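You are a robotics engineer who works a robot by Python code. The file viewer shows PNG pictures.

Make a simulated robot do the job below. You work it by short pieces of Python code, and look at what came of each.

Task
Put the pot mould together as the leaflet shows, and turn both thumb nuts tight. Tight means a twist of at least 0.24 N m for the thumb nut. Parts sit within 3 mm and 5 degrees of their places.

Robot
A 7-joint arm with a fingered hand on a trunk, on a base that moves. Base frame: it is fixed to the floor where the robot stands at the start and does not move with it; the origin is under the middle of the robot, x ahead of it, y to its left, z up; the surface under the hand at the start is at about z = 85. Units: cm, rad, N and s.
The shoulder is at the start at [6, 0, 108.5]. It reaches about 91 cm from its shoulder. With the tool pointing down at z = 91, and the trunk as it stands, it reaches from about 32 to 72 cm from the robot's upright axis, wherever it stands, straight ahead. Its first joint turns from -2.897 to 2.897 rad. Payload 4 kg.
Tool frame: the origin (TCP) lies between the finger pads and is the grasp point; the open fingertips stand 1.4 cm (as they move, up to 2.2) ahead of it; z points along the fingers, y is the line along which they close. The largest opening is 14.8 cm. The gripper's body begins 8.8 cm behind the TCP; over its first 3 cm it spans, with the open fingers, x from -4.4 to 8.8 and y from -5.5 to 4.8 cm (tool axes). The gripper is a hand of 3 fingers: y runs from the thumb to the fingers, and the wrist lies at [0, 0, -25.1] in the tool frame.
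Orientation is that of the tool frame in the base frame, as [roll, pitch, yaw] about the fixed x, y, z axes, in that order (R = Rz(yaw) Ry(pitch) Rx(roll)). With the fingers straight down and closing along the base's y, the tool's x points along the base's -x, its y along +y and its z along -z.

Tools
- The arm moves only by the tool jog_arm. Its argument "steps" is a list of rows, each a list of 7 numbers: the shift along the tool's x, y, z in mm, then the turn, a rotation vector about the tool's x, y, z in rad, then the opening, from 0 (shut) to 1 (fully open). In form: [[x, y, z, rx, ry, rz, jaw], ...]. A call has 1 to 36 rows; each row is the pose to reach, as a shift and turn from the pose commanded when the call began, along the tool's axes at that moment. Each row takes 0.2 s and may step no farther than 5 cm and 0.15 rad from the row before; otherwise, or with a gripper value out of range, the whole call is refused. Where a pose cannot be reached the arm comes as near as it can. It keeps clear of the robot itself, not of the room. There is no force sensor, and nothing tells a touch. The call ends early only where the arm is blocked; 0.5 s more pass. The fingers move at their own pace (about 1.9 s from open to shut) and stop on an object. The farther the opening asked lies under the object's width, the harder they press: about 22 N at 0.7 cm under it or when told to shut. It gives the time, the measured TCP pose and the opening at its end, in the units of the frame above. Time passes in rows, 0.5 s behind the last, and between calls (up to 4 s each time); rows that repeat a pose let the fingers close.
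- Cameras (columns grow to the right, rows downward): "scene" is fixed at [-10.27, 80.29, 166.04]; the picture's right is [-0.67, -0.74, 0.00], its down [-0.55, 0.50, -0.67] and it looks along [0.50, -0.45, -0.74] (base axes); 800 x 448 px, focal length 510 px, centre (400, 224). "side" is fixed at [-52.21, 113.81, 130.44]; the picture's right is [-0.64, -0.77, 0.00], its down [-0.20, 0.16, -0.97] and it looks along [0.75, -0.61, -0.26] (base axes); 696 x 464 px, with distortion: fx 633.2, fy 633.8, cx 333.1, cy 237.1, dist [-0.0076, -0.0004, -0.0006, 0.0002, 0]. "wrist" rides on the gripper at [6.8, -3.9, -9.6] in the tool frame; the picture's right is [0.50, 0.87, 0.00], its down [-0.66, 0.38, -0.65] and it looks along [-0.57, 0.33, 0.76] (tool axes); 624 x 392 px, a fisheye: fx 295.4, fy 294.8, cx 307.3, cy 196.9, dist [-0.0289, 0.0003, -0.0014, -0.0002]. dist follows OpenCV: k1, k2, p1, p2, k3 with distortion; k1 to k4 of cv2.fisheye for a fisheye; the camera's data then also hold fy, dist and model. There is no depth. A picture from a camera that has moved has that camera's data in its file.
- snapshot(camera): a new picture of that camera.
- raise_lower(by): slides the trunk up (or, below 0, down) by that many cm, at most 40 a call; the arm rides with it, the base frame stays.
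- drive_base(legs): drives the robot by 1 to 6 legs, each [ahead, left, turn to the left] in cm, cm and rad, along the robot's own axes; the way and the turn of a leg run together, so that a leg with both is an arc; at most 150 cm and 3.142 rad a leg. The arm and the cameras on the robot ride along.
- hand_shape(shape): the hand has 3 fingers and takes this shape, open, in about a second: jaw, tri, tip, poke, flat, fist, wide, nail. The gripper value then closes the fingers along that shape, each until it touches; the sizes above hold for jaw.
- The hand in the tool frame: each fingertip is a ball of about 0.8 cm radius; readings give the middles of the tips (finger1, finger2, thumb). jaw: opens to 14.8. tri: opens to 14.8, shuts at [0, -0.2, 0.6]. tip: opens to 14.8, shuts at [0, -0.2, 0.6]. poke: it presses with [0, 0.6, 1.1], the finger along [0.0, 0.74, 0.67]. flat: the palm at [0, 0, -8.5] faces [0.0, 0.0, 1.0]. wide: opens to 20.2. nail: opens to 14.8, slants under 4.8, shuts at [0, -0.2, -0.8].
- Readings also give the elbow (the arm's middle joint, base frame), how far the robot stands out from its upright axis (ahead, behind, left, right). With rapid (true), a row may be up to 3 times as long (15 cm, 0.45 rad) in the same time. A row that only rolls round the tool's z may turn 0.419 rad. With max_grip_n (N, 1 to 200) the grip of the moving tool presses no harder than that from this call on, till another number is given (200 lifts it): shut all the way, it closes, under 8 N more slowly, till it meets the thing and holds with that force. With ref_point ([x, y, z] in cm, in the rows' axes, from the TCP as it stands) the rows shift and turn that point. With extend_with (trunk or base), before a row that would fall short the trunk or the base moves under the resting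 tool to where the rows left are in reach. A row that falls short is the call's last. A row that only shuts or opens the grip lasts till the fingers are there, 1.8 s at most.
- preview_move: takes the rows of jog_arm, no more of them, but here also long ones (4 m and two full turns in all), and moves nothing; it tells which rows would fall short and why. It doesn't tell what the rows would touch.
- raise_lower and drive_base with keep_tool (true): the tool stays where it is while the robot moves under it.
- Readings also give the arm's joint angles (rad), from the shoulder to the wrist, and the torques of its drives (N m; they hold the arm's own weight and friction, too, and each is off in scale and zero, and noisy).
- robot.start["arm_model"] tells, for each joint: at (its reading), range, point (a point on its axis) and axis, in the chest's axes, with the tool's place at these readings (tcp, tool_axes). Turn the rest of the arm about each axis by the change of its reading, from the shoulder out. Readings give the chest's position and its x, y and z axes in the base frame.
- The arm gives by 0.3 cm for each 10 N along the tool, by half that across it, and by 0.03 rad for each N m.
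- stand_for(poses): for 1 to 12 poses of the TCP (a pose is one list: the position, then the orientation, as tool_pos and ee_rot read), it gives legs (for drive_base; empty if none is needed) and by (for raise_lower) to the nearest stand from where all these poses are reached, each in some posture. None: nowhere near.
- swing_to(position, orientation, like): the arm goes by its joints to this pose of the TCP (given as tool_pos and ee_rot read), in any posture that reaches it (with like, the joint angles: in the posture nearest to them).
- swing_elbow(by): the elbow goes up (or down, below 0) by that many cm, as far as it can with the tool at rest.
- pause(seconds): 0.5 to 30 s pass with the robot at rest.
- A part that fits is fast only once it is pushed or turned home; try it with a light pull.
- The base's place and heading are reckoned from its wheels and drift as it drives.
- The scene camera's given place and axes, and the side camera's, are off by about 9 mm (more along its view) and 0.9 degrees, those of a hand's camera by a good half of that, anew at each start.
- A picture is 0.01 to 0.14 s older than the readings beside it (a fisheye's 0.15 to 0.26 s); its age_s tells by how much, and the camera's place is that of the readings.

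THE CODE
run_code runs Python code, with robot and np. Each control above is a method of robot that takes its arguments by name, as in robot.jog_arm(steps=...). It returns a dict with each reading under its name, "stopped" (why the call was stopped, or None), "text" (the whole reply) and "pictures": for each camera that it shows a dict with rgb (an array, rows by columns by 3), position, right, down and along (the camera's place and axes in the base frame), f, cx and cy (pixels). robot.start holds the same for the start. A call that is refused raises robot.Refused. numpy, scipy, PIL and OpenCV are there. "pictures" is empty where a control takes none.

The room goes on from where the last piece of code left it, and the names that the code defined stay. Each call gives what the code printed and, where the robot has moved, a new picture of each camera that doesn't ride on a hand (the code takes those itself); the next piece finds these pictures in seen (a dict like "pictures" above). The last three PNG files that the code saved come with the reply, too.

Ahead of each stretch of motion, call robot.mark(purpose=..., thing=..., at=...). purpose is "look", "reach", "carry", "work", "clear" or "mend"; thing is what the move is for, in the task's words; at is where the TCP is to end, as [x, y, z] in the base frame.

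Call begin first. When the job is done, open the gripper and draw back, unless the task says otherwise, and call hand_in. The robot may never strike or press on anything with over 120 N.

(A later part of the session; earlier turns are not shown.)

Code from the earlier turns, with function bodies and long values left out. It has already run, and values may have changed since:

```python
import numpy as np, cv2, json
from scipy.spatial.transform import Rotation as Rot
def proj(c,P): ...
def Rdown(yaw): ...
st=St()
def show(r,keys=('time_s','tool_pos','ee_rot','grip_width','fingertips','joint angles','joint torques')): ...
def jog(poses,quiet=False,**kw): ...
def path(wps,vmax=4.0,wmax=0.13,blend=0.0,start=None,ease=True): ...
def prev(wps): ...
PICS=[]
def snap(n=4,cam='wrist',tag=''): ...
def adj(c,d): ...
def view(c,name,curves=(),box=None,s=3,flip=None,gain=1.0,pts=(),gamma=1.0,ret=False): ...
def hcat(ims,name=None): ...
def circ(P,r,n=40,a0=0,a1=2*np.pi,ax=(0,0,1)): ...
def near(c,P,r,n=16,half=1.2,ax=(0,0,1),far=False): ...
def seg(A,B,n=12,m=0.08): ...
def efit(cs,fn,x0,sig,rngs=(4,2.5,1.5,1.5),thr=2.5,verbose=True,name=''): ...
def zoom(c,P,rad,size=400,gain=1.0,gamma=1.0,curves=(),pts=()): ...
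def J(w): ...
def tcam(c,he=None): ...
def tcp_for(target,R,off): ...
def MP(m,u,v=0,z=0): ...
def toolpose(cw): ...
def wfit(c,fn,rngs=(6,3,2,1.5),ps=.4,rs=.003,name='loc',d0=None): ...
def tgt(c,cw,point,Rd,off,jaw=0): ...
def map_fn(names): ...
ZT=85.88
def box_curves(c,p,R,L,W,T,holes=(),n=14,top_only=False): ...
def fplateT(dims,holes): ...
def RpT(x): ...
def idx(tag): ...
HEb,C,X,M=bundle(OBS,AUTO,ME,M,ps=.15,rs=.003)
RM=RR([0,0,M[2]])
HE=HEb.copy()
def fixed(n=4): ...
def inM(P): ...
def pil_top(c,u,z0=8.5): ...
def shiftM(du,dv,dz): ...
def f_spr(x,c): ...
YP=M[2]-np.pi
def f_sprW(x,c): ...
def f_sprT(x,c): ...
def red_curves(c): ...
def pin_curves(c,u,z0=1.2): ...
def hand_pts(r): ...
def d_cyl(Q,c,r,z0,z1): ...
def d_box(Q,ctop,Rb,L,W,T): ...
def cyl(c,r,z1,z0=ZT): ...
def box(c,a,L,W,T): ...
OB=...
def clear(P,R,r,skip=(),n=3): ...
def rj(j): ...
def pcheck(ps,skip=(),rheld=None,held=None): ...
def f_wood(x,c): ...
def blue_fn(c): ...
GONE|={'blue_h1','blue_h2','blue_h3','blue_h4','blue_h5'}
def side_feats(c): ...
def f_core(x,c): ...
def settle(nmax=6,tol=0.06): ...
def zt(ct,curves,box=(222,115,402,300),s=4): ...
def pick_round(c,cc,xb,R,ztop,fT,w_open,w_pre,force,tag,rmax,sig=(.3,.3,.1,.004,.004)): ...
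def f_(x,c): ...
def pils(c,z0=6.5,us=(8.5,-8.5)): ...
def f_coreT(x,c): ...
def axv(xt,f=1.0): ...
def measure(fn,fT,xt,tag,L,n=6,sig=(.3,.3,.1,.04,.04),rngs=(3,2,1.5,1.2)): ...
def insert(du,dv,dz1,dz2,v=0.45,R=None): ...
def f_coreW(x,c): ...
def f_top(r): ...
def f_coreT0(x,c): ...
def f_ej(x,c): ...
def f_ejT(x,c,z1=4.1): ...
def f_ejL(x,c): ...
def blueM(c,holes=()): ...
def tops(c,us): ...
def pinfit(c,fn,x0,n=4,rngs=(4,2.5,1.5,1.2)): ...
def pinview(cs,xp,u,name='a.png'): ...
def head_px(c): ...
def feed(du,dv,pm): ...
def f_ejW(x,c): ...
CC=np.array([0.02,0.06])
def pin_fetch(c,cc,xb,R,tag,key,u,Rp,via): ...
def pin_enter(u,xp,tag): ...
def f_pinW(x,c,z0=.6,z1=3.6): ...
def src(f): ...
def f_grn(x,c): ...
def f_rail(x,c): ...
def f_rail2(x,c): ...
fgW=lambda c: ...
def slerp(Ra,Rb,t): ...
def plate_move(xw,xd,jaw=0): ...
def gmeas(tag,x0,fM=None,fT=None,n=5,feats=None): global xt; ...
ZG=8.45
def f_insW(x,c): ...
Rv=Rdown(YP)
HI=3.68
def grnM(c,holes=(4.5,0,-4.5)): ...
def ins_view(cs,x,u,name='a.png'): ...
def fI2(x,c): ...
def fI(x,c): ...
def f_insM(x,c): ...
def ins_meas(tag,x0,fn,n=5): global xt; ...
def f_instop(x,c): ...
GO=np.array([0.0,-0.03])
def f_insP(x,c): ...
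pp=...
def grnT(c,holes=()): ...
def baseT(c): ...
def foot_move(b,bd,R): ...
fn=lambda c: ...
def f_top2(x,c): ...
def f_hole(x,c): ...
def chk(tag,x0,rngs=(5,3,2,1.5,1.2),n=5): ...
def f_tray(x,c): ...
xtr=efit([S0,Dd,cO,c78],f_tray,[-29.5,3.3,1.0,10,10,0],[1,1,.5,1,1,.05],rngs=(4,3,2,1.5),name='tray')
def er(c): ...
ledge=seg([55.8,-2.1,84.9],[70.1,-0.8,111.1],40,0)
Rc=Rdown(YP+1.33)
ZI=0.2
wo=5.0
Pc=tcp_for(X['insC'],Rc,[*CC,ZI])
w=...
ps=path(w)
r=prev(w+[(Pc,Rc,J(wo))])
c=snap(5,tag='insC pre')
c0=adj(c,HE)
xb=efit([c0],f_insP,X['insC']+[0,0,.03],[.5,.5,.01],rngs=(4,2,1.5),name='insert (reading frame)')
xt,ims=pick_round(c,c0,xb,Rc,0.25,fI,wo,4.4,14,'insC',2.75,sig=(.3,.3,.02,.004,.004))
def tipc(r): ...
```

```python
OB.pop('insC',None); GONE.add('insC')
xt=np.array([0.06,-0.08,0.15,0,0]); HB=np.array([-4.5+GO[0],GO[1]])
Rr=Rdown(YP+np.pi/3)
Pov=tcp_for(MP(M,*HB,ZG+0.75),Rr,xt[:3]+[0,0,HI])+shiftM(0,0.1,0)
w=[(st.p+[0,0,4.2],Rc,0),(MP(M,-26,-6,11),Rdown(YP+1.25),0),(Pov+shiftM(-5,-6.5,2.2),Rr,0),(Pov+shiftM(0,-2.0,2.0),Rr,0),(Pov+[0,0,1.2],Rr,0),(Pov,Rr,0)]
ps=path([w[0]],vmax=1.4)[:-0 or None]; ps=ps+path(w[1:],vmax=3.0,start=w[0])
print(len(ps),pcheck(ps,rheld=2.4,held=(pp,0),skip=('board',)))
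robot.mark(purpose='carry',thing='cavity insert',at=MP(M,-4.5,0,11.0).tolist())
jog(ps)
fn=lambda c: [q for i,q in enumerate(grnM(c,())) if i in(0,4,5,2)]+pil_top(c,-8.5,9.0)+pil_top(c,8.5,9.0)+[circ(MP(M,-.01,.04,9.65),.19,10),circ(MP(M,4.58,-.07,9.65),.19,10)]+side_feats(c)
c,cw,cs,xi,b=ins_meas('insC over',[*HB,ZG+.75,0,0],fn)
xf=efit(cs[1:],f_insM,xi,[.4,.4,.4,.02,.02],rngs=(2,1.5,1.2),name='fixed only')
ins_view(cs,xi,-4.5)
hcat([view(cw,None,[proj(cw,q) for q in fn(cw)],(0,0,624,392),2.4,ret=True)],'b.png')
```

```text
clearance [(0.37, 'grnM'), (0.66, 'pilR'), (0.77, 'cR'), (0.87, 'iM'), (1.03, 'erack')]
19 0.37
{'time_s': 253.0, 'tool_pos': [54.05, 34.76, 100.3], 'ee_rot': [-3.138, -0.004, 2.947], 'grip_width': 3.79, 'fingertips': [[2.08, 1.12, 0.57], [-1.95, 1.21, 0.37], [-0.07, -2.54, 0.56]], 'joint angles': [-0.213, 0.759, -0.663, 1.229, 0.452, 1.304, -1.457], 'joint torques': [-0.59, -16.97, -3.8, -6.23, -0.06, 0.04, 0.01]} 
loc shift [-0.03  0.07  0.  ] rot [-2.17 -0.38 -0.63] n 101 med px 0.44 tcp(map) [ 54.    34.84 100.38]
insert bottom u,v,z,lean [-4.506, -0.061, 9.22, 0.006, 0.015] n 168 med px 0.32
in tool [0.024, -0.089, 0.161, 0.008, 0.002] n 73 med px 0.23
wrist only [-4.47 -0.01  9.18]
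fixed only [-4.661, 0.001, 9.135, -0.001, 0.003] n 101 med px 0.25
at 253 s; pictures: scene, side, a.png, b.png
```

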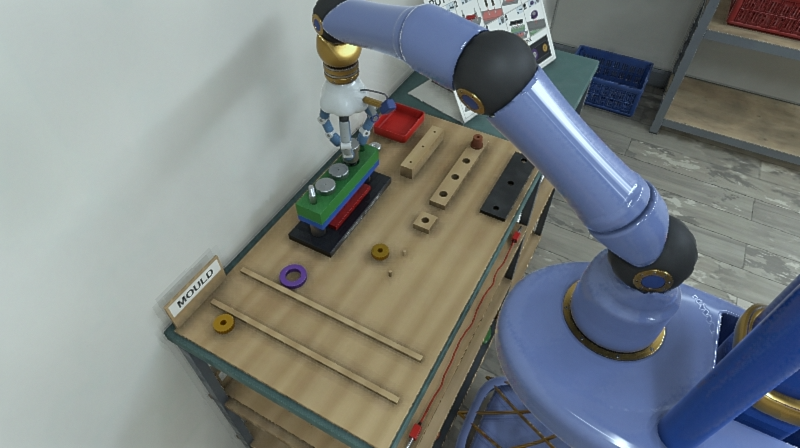

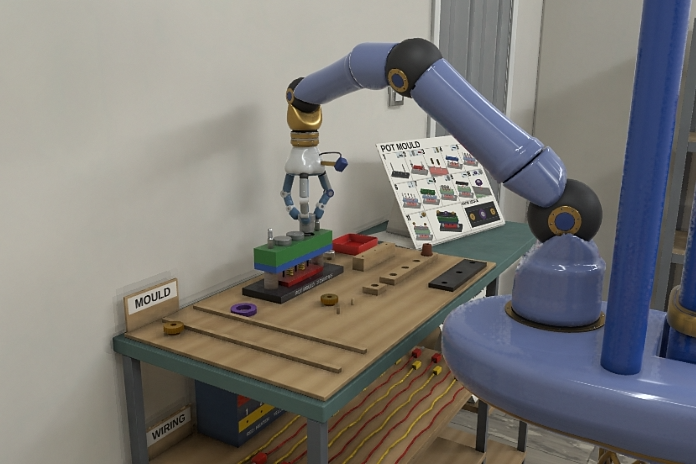

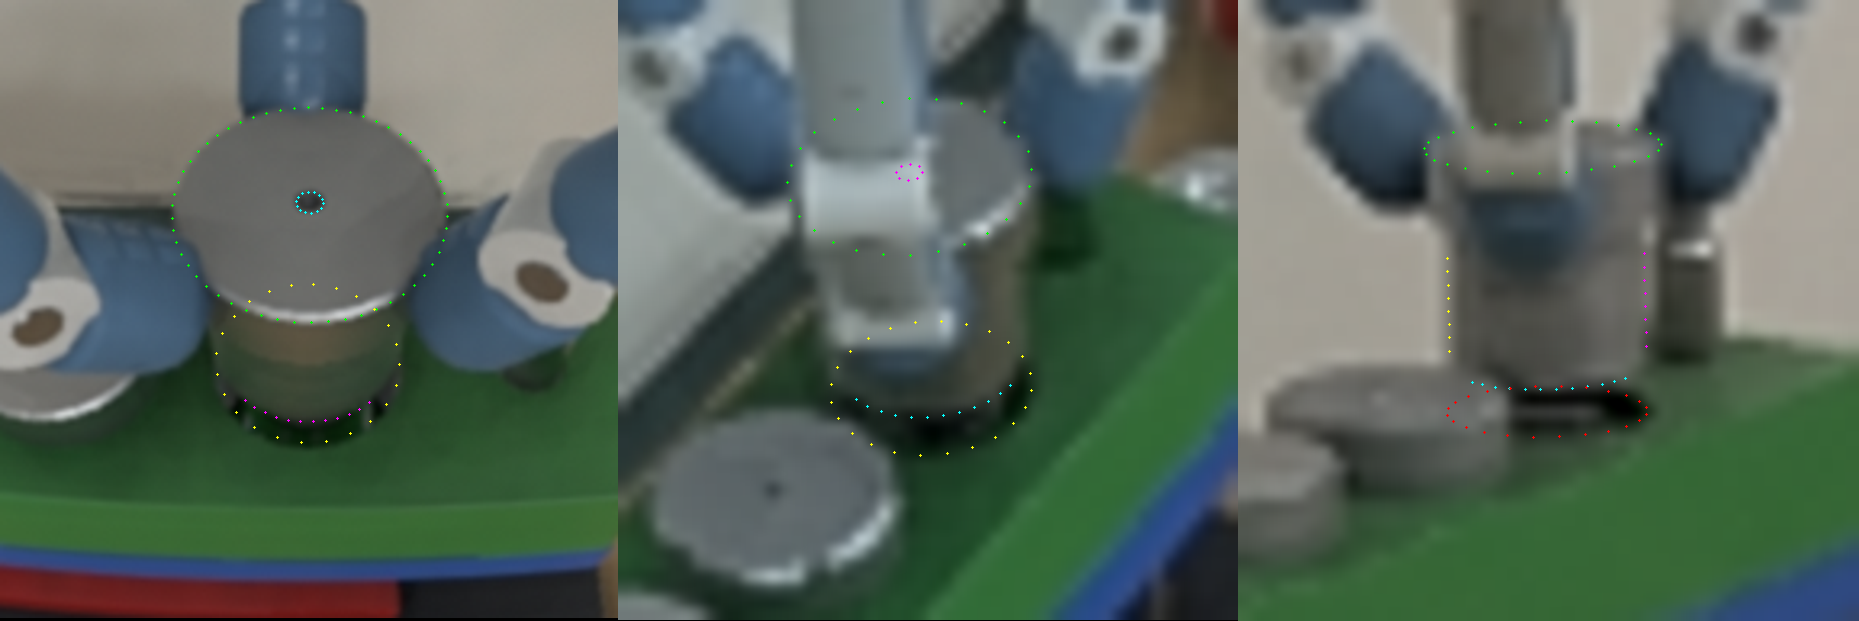

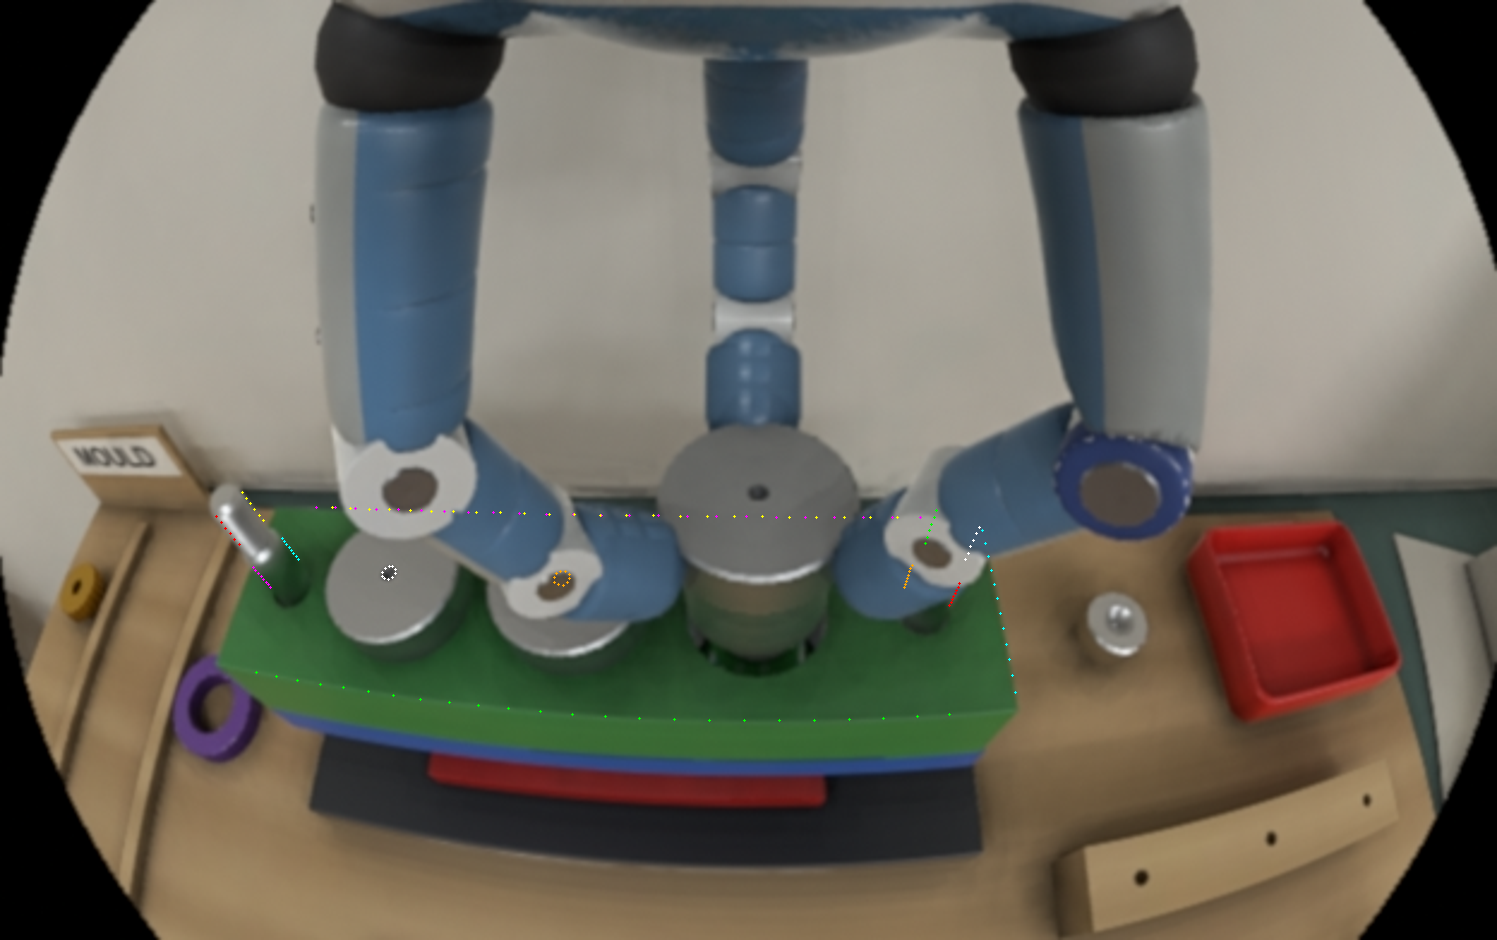

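```python
def fn(c):
    g=grnM(c,()); m=M; dz=np.array([0,0,m[6]])
    return [g[0],g[1],g[4],g[6]]+pil_top(c,8.5,9.0)+[circ(MP(M,4.58,-.07,9.65),.19,10),seg(MP(m,m[4],-m[5])-dz,MP(m,-m[4],-m[5])-dz,16),seg(MP(m,-m[4],-m[5]),MP(m,-m[4],-1),6)]
def rel_off(c,x0):
    cw=wfit(c,fn,rngs=(4,2,1.5)); 
    xh=efit([cw],lambda x,c:[near(c,MP(M,x[0],x[1],ZG),x[2],24,.85)],[*HB,1.65],[.2,.2,.01],rngs=(3,2,1.5),name='hole (wrist)')
    pm,Rm=toolpose(cw); b=inM(pm+Rm@(xt[:3]+HI*axv(xt))); print('foot (wrist)',b,'offset',xh[:2]-b[:2])
    return cw,xh,b
cw,xh,b=rel_off(c,xi)
xhf=efit(cs[1:],lambda x,c:[near(c,MP(M,x[0],x[1],ZG),x[2],24,1.1) if c['cam']=='scene' else circ(MP(M,x[0],x[1],ZG),x[2],16,M[2]-np.pi-1.6,M[2]-np.pi+.2)],[*HB,1.63],[.2,.2,.01],rngs=(2,1.5),name='hole (fixed)')
hcat([view(cw,None,[proj(cw,q) for q in fn(cw)+[near(cw,MP(M,xh[0],xh[1],ZG),xh[2],24,.85)]],(60,150,480,392),3.6,ret=True)],'b.png')
```

```text
loc shift [-0.06 -0.01 -0.08] rot [ 3.55 -4.41  0.54] n 116 med px 0.27 tcp(map) [ 54.01  34.83 100.34]
hole (wrist) [-4.485, -0.105, 1.65] n 24 med px 0.10
foot (wrist) [-4.47  0.01  9.14] offset [-0.01 -0.12]
hole (fixed) [-4.551, -0.06, 1.629] n 40 med px 0.15
at 253 s; pictures: b.png
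```

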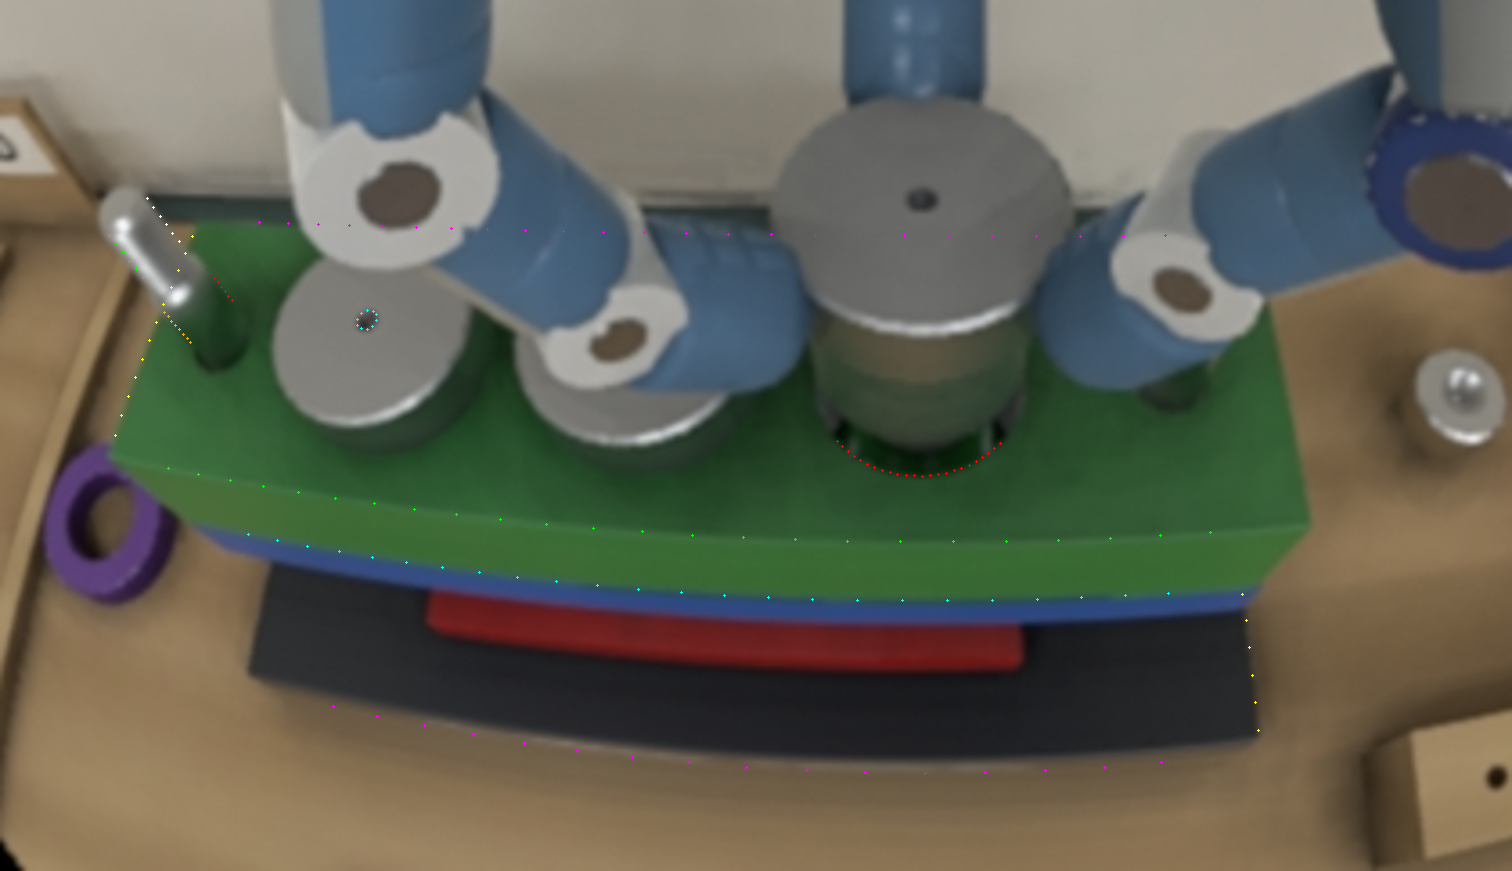

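```python
insert(0.0,-0.06,0.3,1.1,v=0.27)
c,cw,cs,x,xf=chk('insC in',[-4.5,-.05,8.05,0,0]); print(st.p)
```

```text
{'time_s': 254.2, 'tool_pos': [53.99, 34.75, 99.24], 'ee_rot': [-3.138, -0.004, 2.947], 'grip_width': 3.79, 'fingertips': [[2.12, 1.22, 0.46], [-2.02, 1.12, 0.36], [-0.07, -2.54, 0.56]], 'joint angles': [-0.215, 0.766, -0.656, 1.25, 0.456, 1.276, -1.463], 'joint torques': [0.02, -16.37, -3.54, -6.02, 0.03, -0.01, 0.03]} 
loc shift [-0.13  0.04 -0.11] rot [ 3.47 -3.72 -0.47] n 117 med px 0.25 tcp(map) [53.94 34.79 99.36]
all [-4.489, -0.091, 8.189, -0.008, 0.01] n 175 med px 0.34
fixed [-4.494, -0.091, 8.148, -0.034, 0.0] n 126 med px 0.34
[54.02 34.8  99.29]
at 254 s; pictures: scene, side, a.png
```

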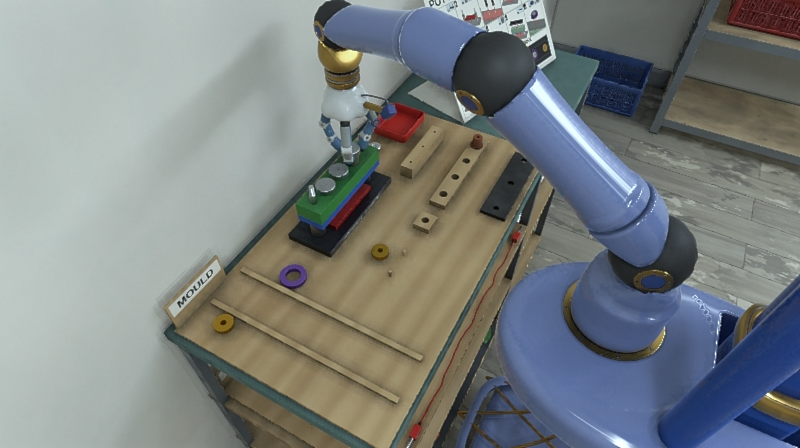

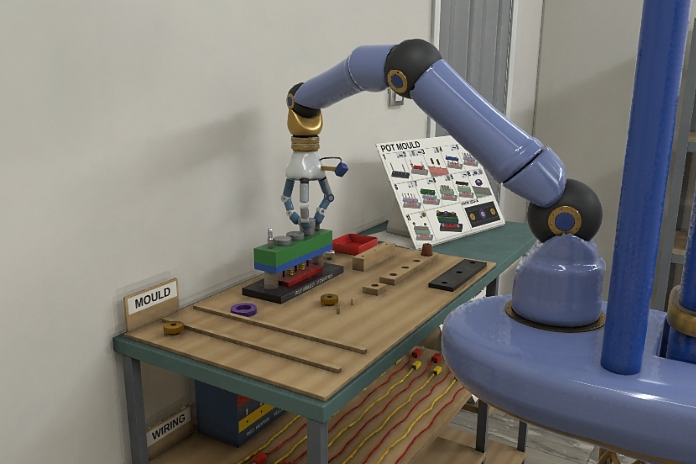

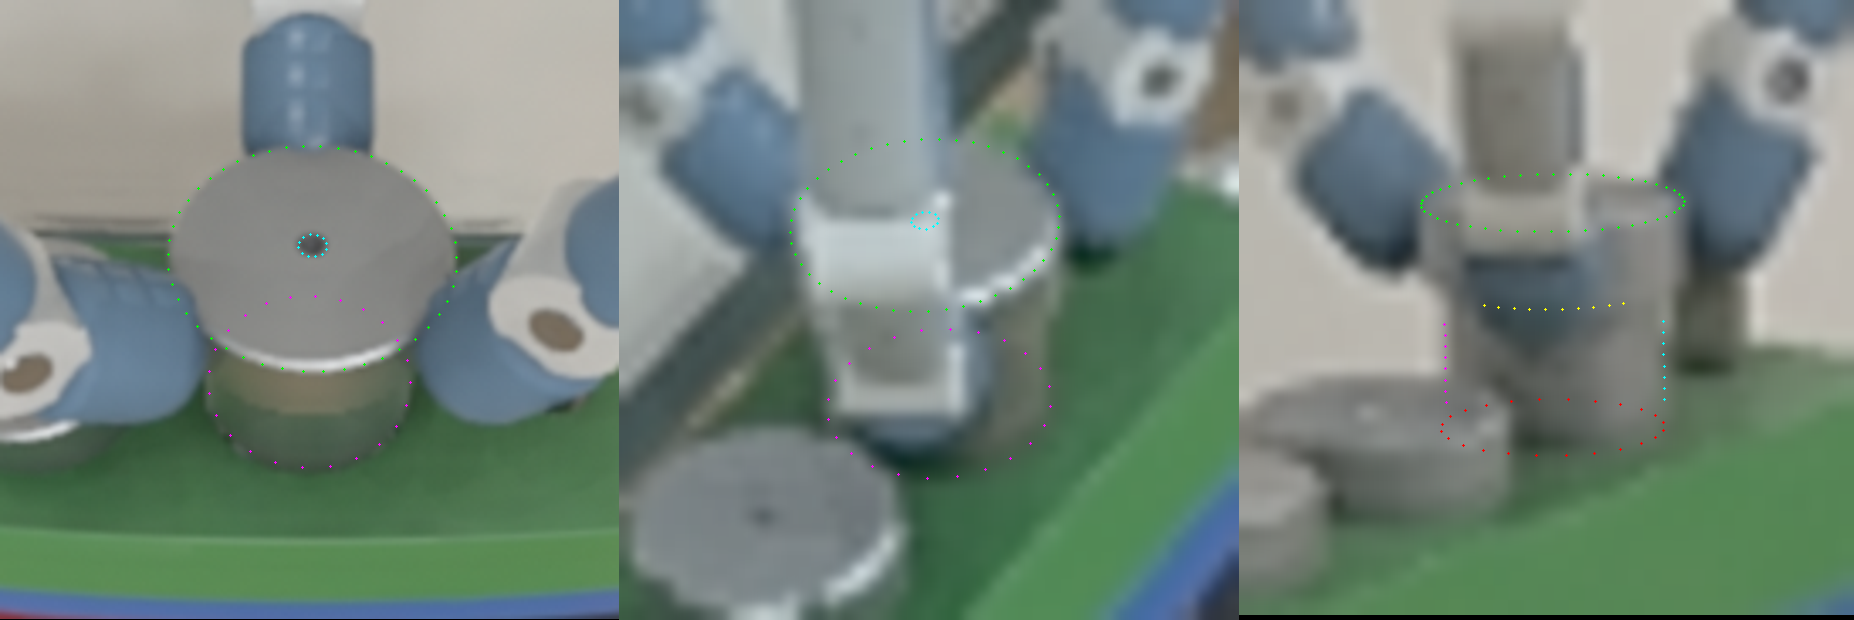

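```python
pm,Rm=toolpose(cw)
for dz in(.8,.9): print(dz,clear(pm+shiftM(0,0,-dz),Rm,2.4,skip=('cR',),n=2),clear(pm+shiftM(0,0,-dz),Rm,rj(J(4.6)),skip=('cR',),n=2))
r=insert(0,0.01,0.3,0.85,v=0.3)
assert r['joint torques'][1]<-14.5 and r['tool_pos'][2]<st.p[2]+0.25
robot.mark(purpose='clear',thing='cavity insert',at=(st.p+[0,0,3]).tolist())
jog([(st.p,st.R,J(4.6)),(st.p,st.R,J(4.6))])
c=snap(4,tag='insC rel'); cw=wfit(c,fn); fx=fixed(4); cs=[cw]+fx
x=efit(cs,f_instop,[*HB,9.65,0,0],[.2,.2,.3,.03,.03],rngs=(4,2.5,1.5,1.2),name='insert top')
hcat([zoom(q,MP(M,-4.5,0,9.6),5,620,curves=f_instop(x,q)) for q in cs],'a.png')
```

```text
0.8 [(0.37, 'iM'), (0.42, 'pilR')] [(0.22, 'iM'), (0.47, 'pilR')]
0.9 [(0.29, 'iM'), (0.42, 'pilR')] [(0.13, 'iM'), (0.47, 'pilR')]
{'time_s': 255.0, 'tool_pos': [54.02, 34.81, 98.3], 'ee_rot': [-3.138, -0.004, 2.947], 'grip_width': 3.79, 'fingertips': [[2.12, 1.22, 0.46], [-2.02, 1.12, 0.36], [-0.07, -2.54, 0.56]], 'joint angles': [-0.213, 0.777, -0.648, 1.262, 0.459, 1.253, -1.466], 'joint torques': [-0.05, -16.94, -3.59, -5.91, 0.05, -0.1, 0.04]} 
{'time_s': 256.4, 'tool_pos': [54.0, 34.76, 98.35], 'ee_rot': [-3.138, -0.004, 2.947], 'grip_width': 4.64, 'fingertips': [[2.58, 1.43, 0.55], [-2.71, 1.51, 0.51], [0.0, -3.0, 0.53]], 'joint angles': [-0.211, 0.775, -0.648, 1.262, 0.459, 1.253, -1.466], 'joint torques': [-0.39, -15.89, -3.01, -5.74, 0.19, -0.01, 0.06]} 
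loc shift [-0.03 -0.09 -0.21] rot [ 2.24 -3.55 -2.01] n 113 med px 0.28 tcp(map) [54.02 34.74 98.29]
insert top [-4.535, -0.038, 9.667, 0.013, 0.017] n 151 med px 0.28
at 256 s; pictures: scene, side, a.png
```

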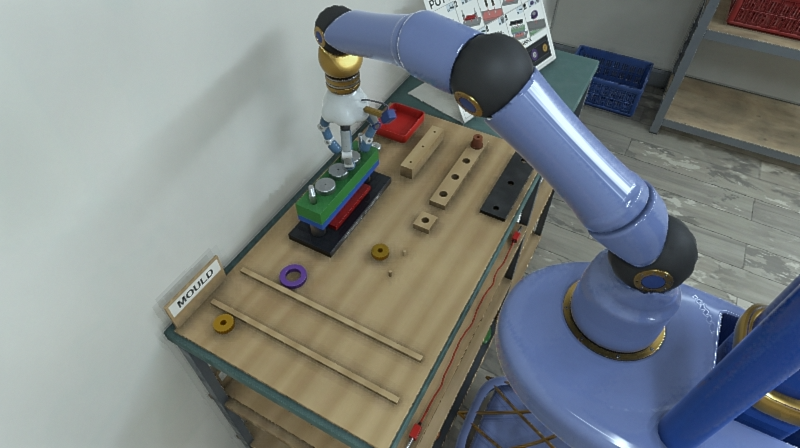

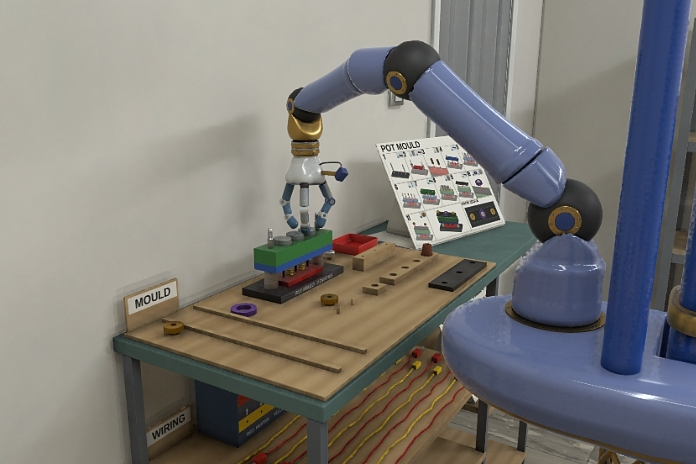

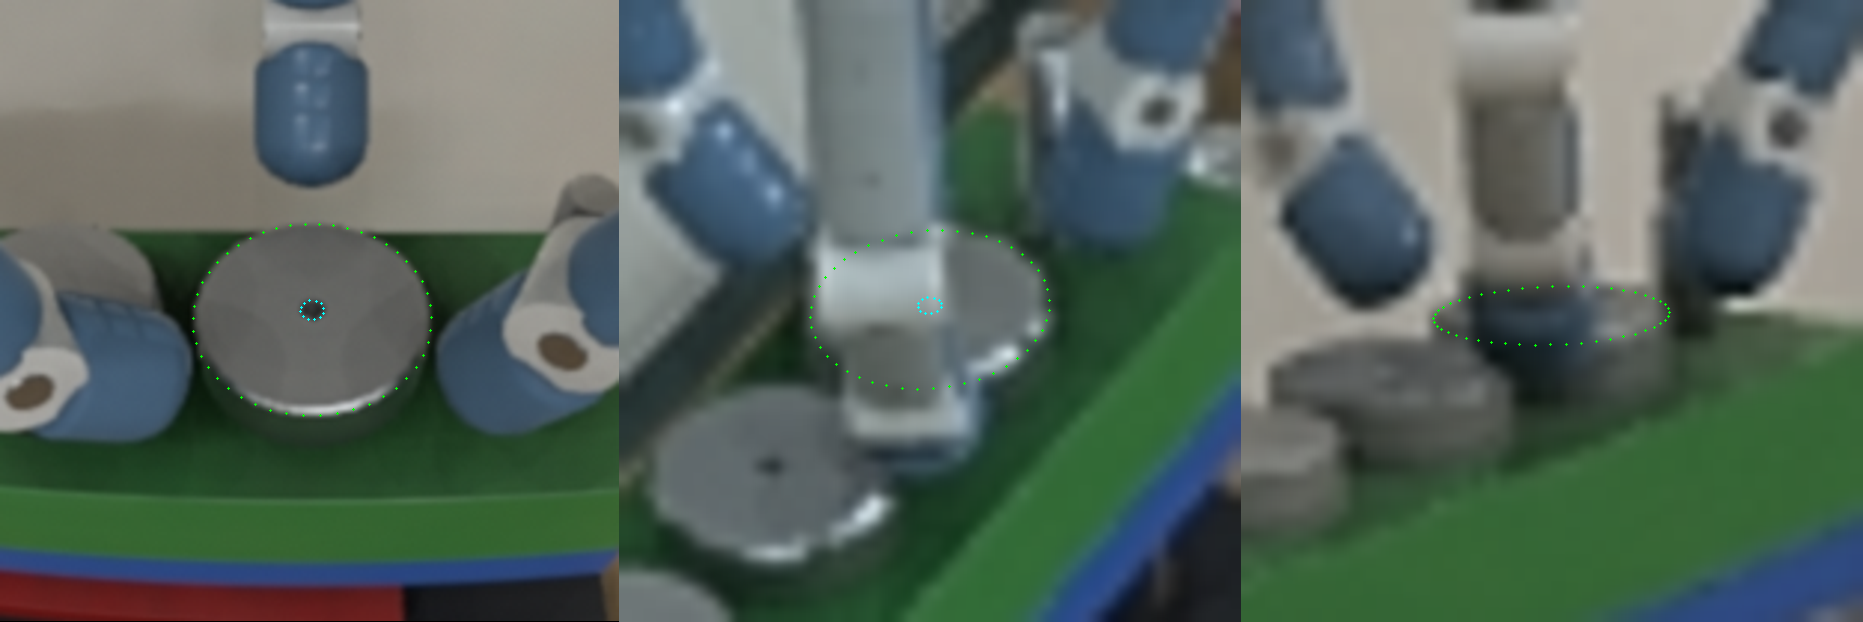

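```python
OB['iR']=cyl(MP(M,-4.52,-.05,0)[:2],1.925,M[3]+9.65)
for i,q in enumerate(PICS):
    if any(s in q['tag'] for s in('red','blu')): print(i,q['tag'],q['read'].get('time_s'),q['read'].get('tool_pos'),q['read'].get('grip_width'),q['read'].get('fingertips'))
fx=fixed(5); T0=X['top_h2']
TH=[(8.5,.63),(-8.5,.63),(0,.70)]
def f_topW(x,c): return box_curves(c,MP(M,*x[:3]),RM@Rot.from_rotvec([0,0,x[3]]).as_matrix(),x[4],x[5],x[6],TH,n=24)
cA=wfit(PICS[idx('insA pre')],lambda c: map_fn(['insA','wood_h','top_h1','top_h2','top_h3'])(c))
xtp=efit(fx+[cA],f_topW,[*inM(T0),0,21,5.6,1.0],[.3,.3,.2,.02,.2,.2,.2],rngs=(3,2,1.5,1.2),name='top plate')
hcat([zoom(q,T0,13,640,curves=f_topW(xtp,q)) for q in fx+[cA]],'a.png')
hcat([zoom(q,T0,13,900) for q in fx],'b.png')
```

```text
16 red pre 37.0 [34.48, 50.89, 92.08] 10.1 [[5.1, 3.03, 0.55], [-5.11, 2.98, 0.65], [-0.01, -5.93, 0.56]]
17 red grip 40.4 [34.43, 51.37, 87.55] 6.63 [[2.93, 2.13, 0.38], [-2.48, 2.09, 0.48], [0.02, -4.47, 0.43]]
18 red lifted 41.7 [34.14, 51.29, 89.98] 6.72 [[3.05, 1.77, 0.51], [-2.63, 1.84, 0.47], [-0.03, -4.83, 0.59]]
19 red over 44.8 [53.96, 38.51, 95.65] 6.71 [[3.24, 1.75, 0.49], [-2.55, 1.81, 0.38], [-0.03, -4.83, 0.59]]
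20 red low 45.8 [54.37, 38.49, 93.21] 6.71 [[3.24, 1.75, 0.49], [-2.55, 1.81, 0.38], [-0.03, -4.83, 0.59]]
21 red on 47.1 [54.56, 38.58, 91.07] 6.72 [[3.24, 1.75, 0.49], [-2.49, 1.73, 0.41], [-0.03, -4.83, 0.59]]
34 blue pre 80.4 [31.85, 35.97, 89.95] 9.05 [[4.57, 2.75, 0.56], [-4.59, 2.62, 0.62], [0.06, -5.38, 0.62]]
35 blue at 81.7 [31.77, 35.97, 87.41] 9.06 [[4.57, 2.75, 0.56], [-4.59, 2.62, 0.62], [0.06, -5.38, 0.62]]
36 blue lifted 84.5 [31.89, 35.99, 89.8] 7.4 [[1.71, 1.08, 0.5], [-1.58, 0.9, 0.48], [0.04, -2.77, 0.58]]
37 blue pre2 88.6 [31.89, 35.99, 89.79] 8.95 [[4.67, 2.59, 0.62], [-4.53, 2.59, 0.71], [0.0, -5.26, 0.6]]
38 blue at2 89.9 [31.81, 35.75, 87.54] 8.96 [[4.67, 2.59, 0.62], [-4.53, 2.59, 0.71], [0.0, -5.26, 0.6]]
39 blue grip 91.2 [31.97, 35.82, 87.59] 7.47 [[3.6, 2.21, 0.58], [-3.69, 2.18, 0.6], [0.0, -4.89, 0.59]]
40 blue grip 93.7 [31.95, 35.79, 87.55] 6.26 [[1.47, 1.57, 0.31], [-1.96, 1.6, 0.25], [0.01, -5.03, 0.63]]
41 blue lifted 95.1 [31.74, 35.88, 89.03] 6.25 [[1.53, 1.48, 0.35], [-2.01, 1.34, 0.3], [0.01, -5.12, 0.64]]
42 blue over 98.5 [54.47, 38.85, 102.64] 6.26 [[1.53, 1.48, 0.35], [-2.08, 1.39, 0.25], [0.01, -5.12, 0.64]]
43 blue on 100.5 [54.57, 38.92, 98.5] 6.23 [[1.53, 1.48, 0.35], [-2.08, 1.39, 0.25], [0.01, -5.12, 0.64]]
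loc shift [-0.01 -0.14 -0.05] rot [ 1.24 -1.38 -0.61] n 80 med px 0.23 tcp(map) [41.79 29.18 93.4 ]
top plate [-23.447, -28.238, -0.563, -0.002, 21.013, 5.594, 0.916] n 526 med px 0.12
at 256 s; pictures: a.png, b.png
```

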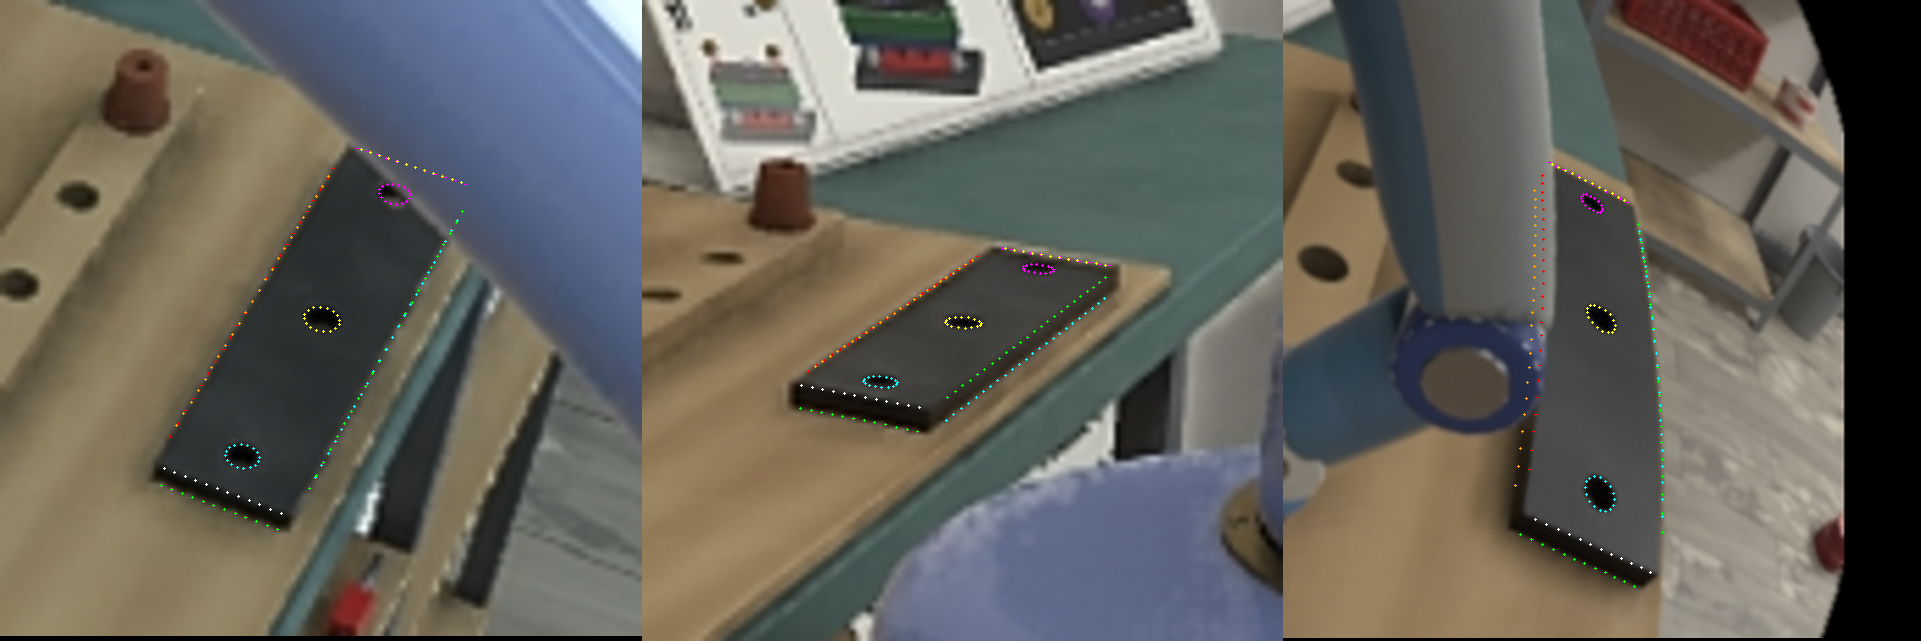

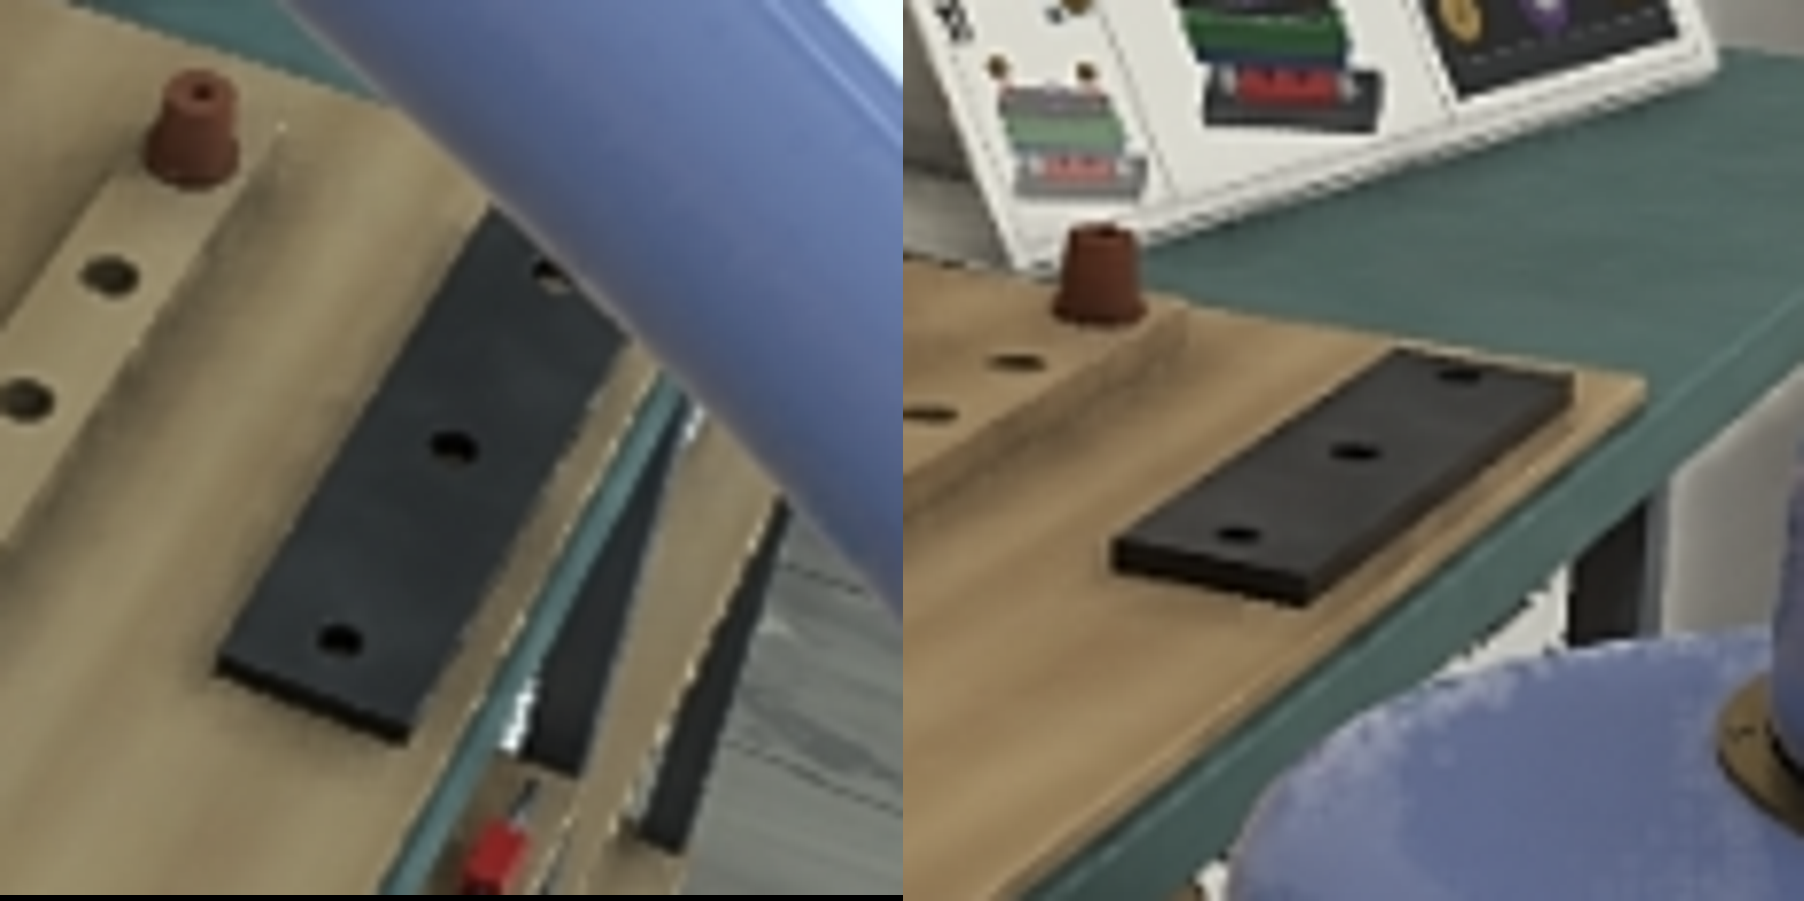

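```python
TD=(21.0,5.6,0.96); TP=MP(M,-23.43,-28.23,-0.54); print(TP, ZT)
jo=J(9.3); offT=np.array([0,-1.45,0.72])
Pt=tcp_for(TP,Rv,offT); print(Pt, clear(Pt,Rv,rj(jo),n=4))
w=[(st.p+[0,0,3.6],st.R,J(4.6)),(MP(M,-6,-5,15.5),Rdown(YP+.95),J(6)),(Pt+shiftM(3,3,8),Rdown(YP+.1),jo),(Pt+[0,0,3.0],Rv,jo)]
ps=path(w); pcheck(ps); print(len(ps)); r=prev(w+[(Pt,Rv,jo)])
assert 'every row is in reach' in r['text']
robot.mark(purpose='reach',thing='top plate',at=Pt.tolist())
jog(ps)
c=snap(5,tag='top pre')
ftW=lambda c: box_curves(c,TP,RM,*TD,TH,n=24)
cw=wfit(c,ftW,rngs=(8,4,2,1.5))
hcat([view(cw,None,[proj(cw,q) for q in ftW(cw)+map_fn(['wood_h','core1'])(cw)],(0,0,624,392),2.4,ret=True)],'a.png')
```

```text
[33.3   7.73 86.82] 85.88
[34.67  8.19 87.54] [(0.26, 'board'), (0.35, 'top'), (3.93, 'crack'), (4.68, 'pot')]
clearance [(0.38, 'pilR'), (0.7, 'iM'), (0.99, 'iR'), (1.86, 'grnM'), (2.47, 'cM')]
12
every row is in reach
fingertips at the last pose, as now bent (base frame): [[35.1, 11.0, 87.0], [36.9, 6.0, 87.0], [31.7, 7.2, 87.1]]
{'time_s': 259.3, 'tool_pos': [34.53, 8.33, 90.42], 'ee_rot': [-3.141, 0.002, 1.896], 'grip_width': 9.27, 'fingertips': [[4.66, 2.71, 0.58], [-4.68, 2.78, 0.55], [-0.08, -5.42, 0.56]], 'joint angles': [0.028, 0.532, -0.902, 2.105, 0.602, 0.78, -1.286], 'joint torques': [0.25, -9.82, -3.38, -4.34, -0.05, -0.04, 0.03]} 
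loc shift [-0.12  0.09  0.14] rot [ 7.03 -0.89  4.09] n 152 med px 0.12 tcp(map) [34.45  8.34 90.58]
at 259 s; pictures: scene, side, a.png
```

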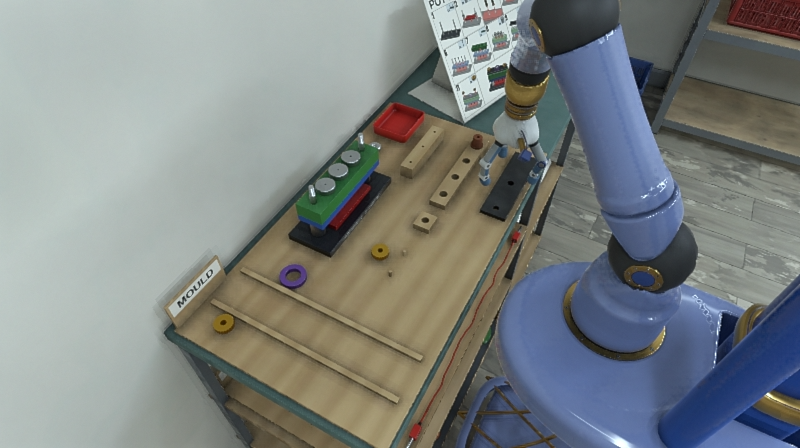

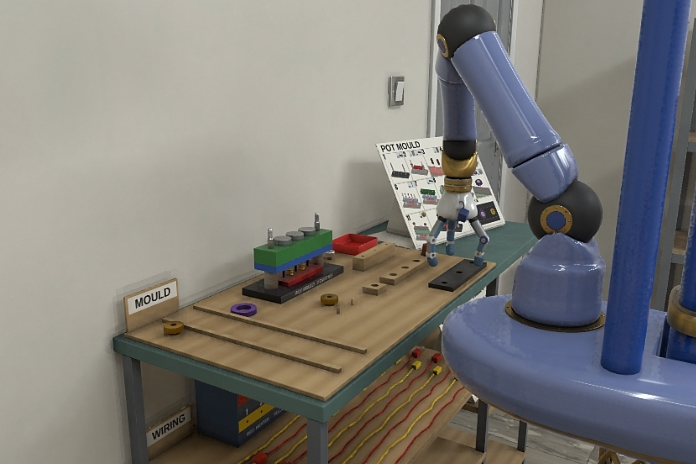

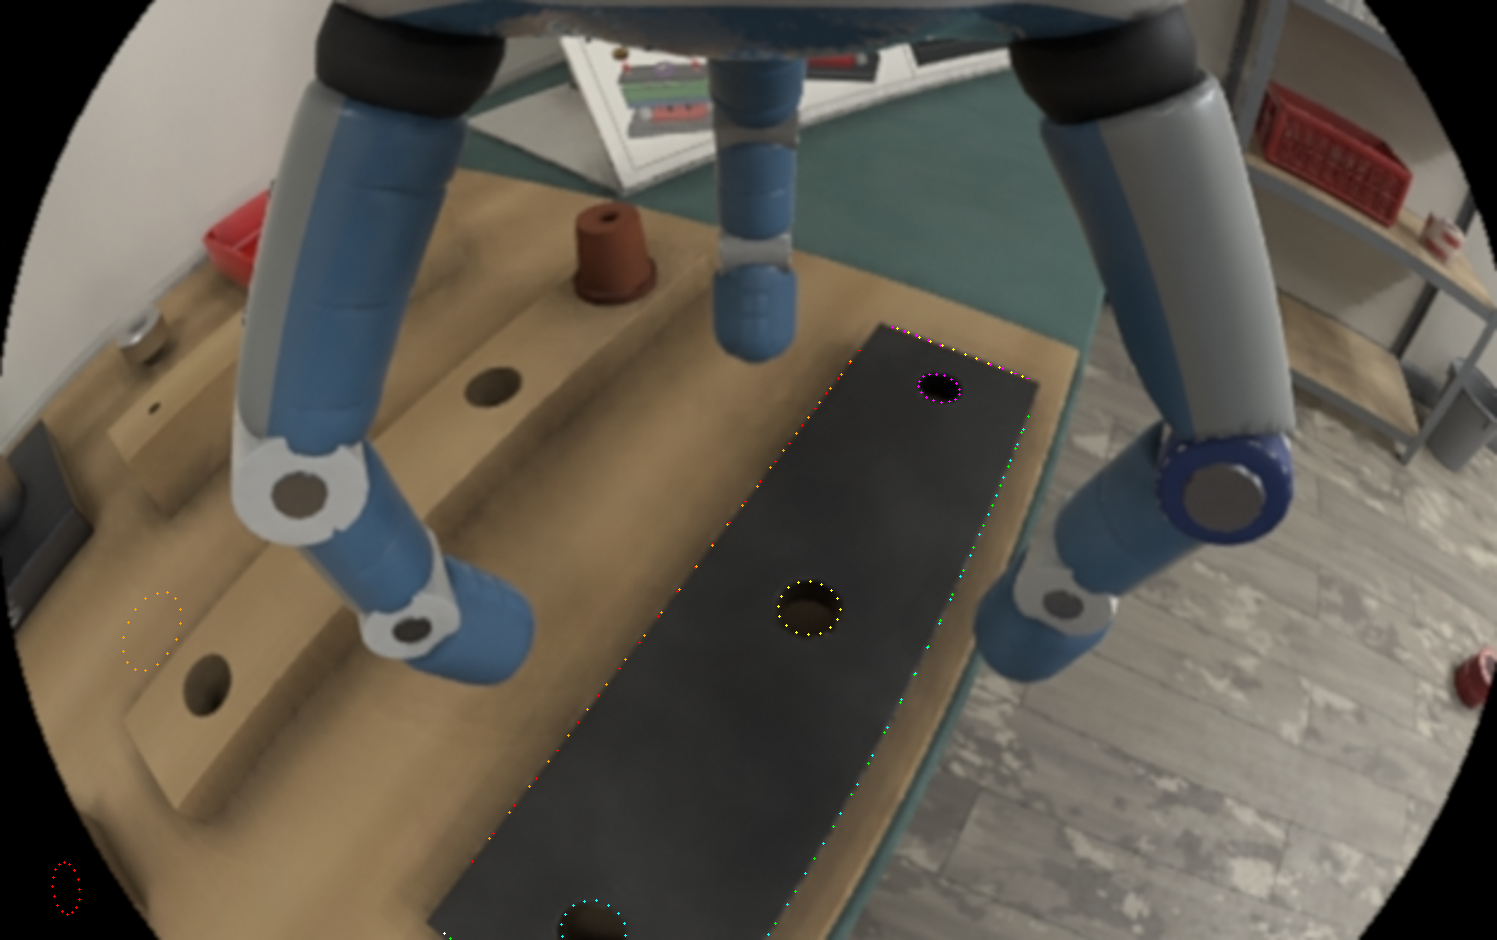

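```python
Rtt=Rv@Rot.from_rotvec([0.012,0,0]).as_matrix()
a=tgt(c,cw,TP,Rtt,[0,-1.45,0.68],jo)
jog(path([a],vmax=1.0))
c=snap(5,tag='top at'); ct=tcam(c); ftT=fplateT(TD,TH)
xt=efit([ct],ftT,[0,-1.45,.68,-.012,0,0],[.3,.3,.2,.006,.006,.01],rngs=(6,3,2,1.5),name='in tool')
cw=wfit(c,ftW,rngs=(6,3,2,1.5))
fx=fixed(5)
ft=np.array(st.last['fingertips']); print('tips in plate frame',((ft-xt[:3])@RpT(xt)))
hcat([view(ct,None,[proj(ct,q) for q in ftT(xt,ct)],(100,60,524,392),2.4,ret=True),zoom(fx[1],TP+[0,0,1],7,800)],'a.png')
```

```text
{'time_s': 260.7, 'tool_pos': [34.73, 8.03, 87.46], 'ee_rot': [-3.128, 0.002, 1.898], 'grip_width': 9.24, 'fingertips': [[4.66, 2.71, 0.58], [-4.68, 2.78, 0.55], [-0.08, -5.42, 0.56]], 'joint angles': [0.075, 0.62, -0.852, 2.1, 0.688, 0.737, -1.351], 'joint torques': [0.19, -9.93, -2.71, -2.72, 0.05, -0.04, 0.02]} 
in tool [0.176, -1.411, 0.692, -0.006, -0.003, 0.006] n 129 med px 0.19
loc shift [-0.08 -0.09  0.02] rot [ 5.58 -0.96  7.08] n 147 med px 0.18 tcp(map) [34.7   8.02 87.5 ]
tips in plate frame [[ 4.51 -4.1   0.1 ]
 [-4.83 -4.22  0.1 ]
 [-0.28  4.01  0.16]]
at 261 s; pictures: scene, side, a.png
```

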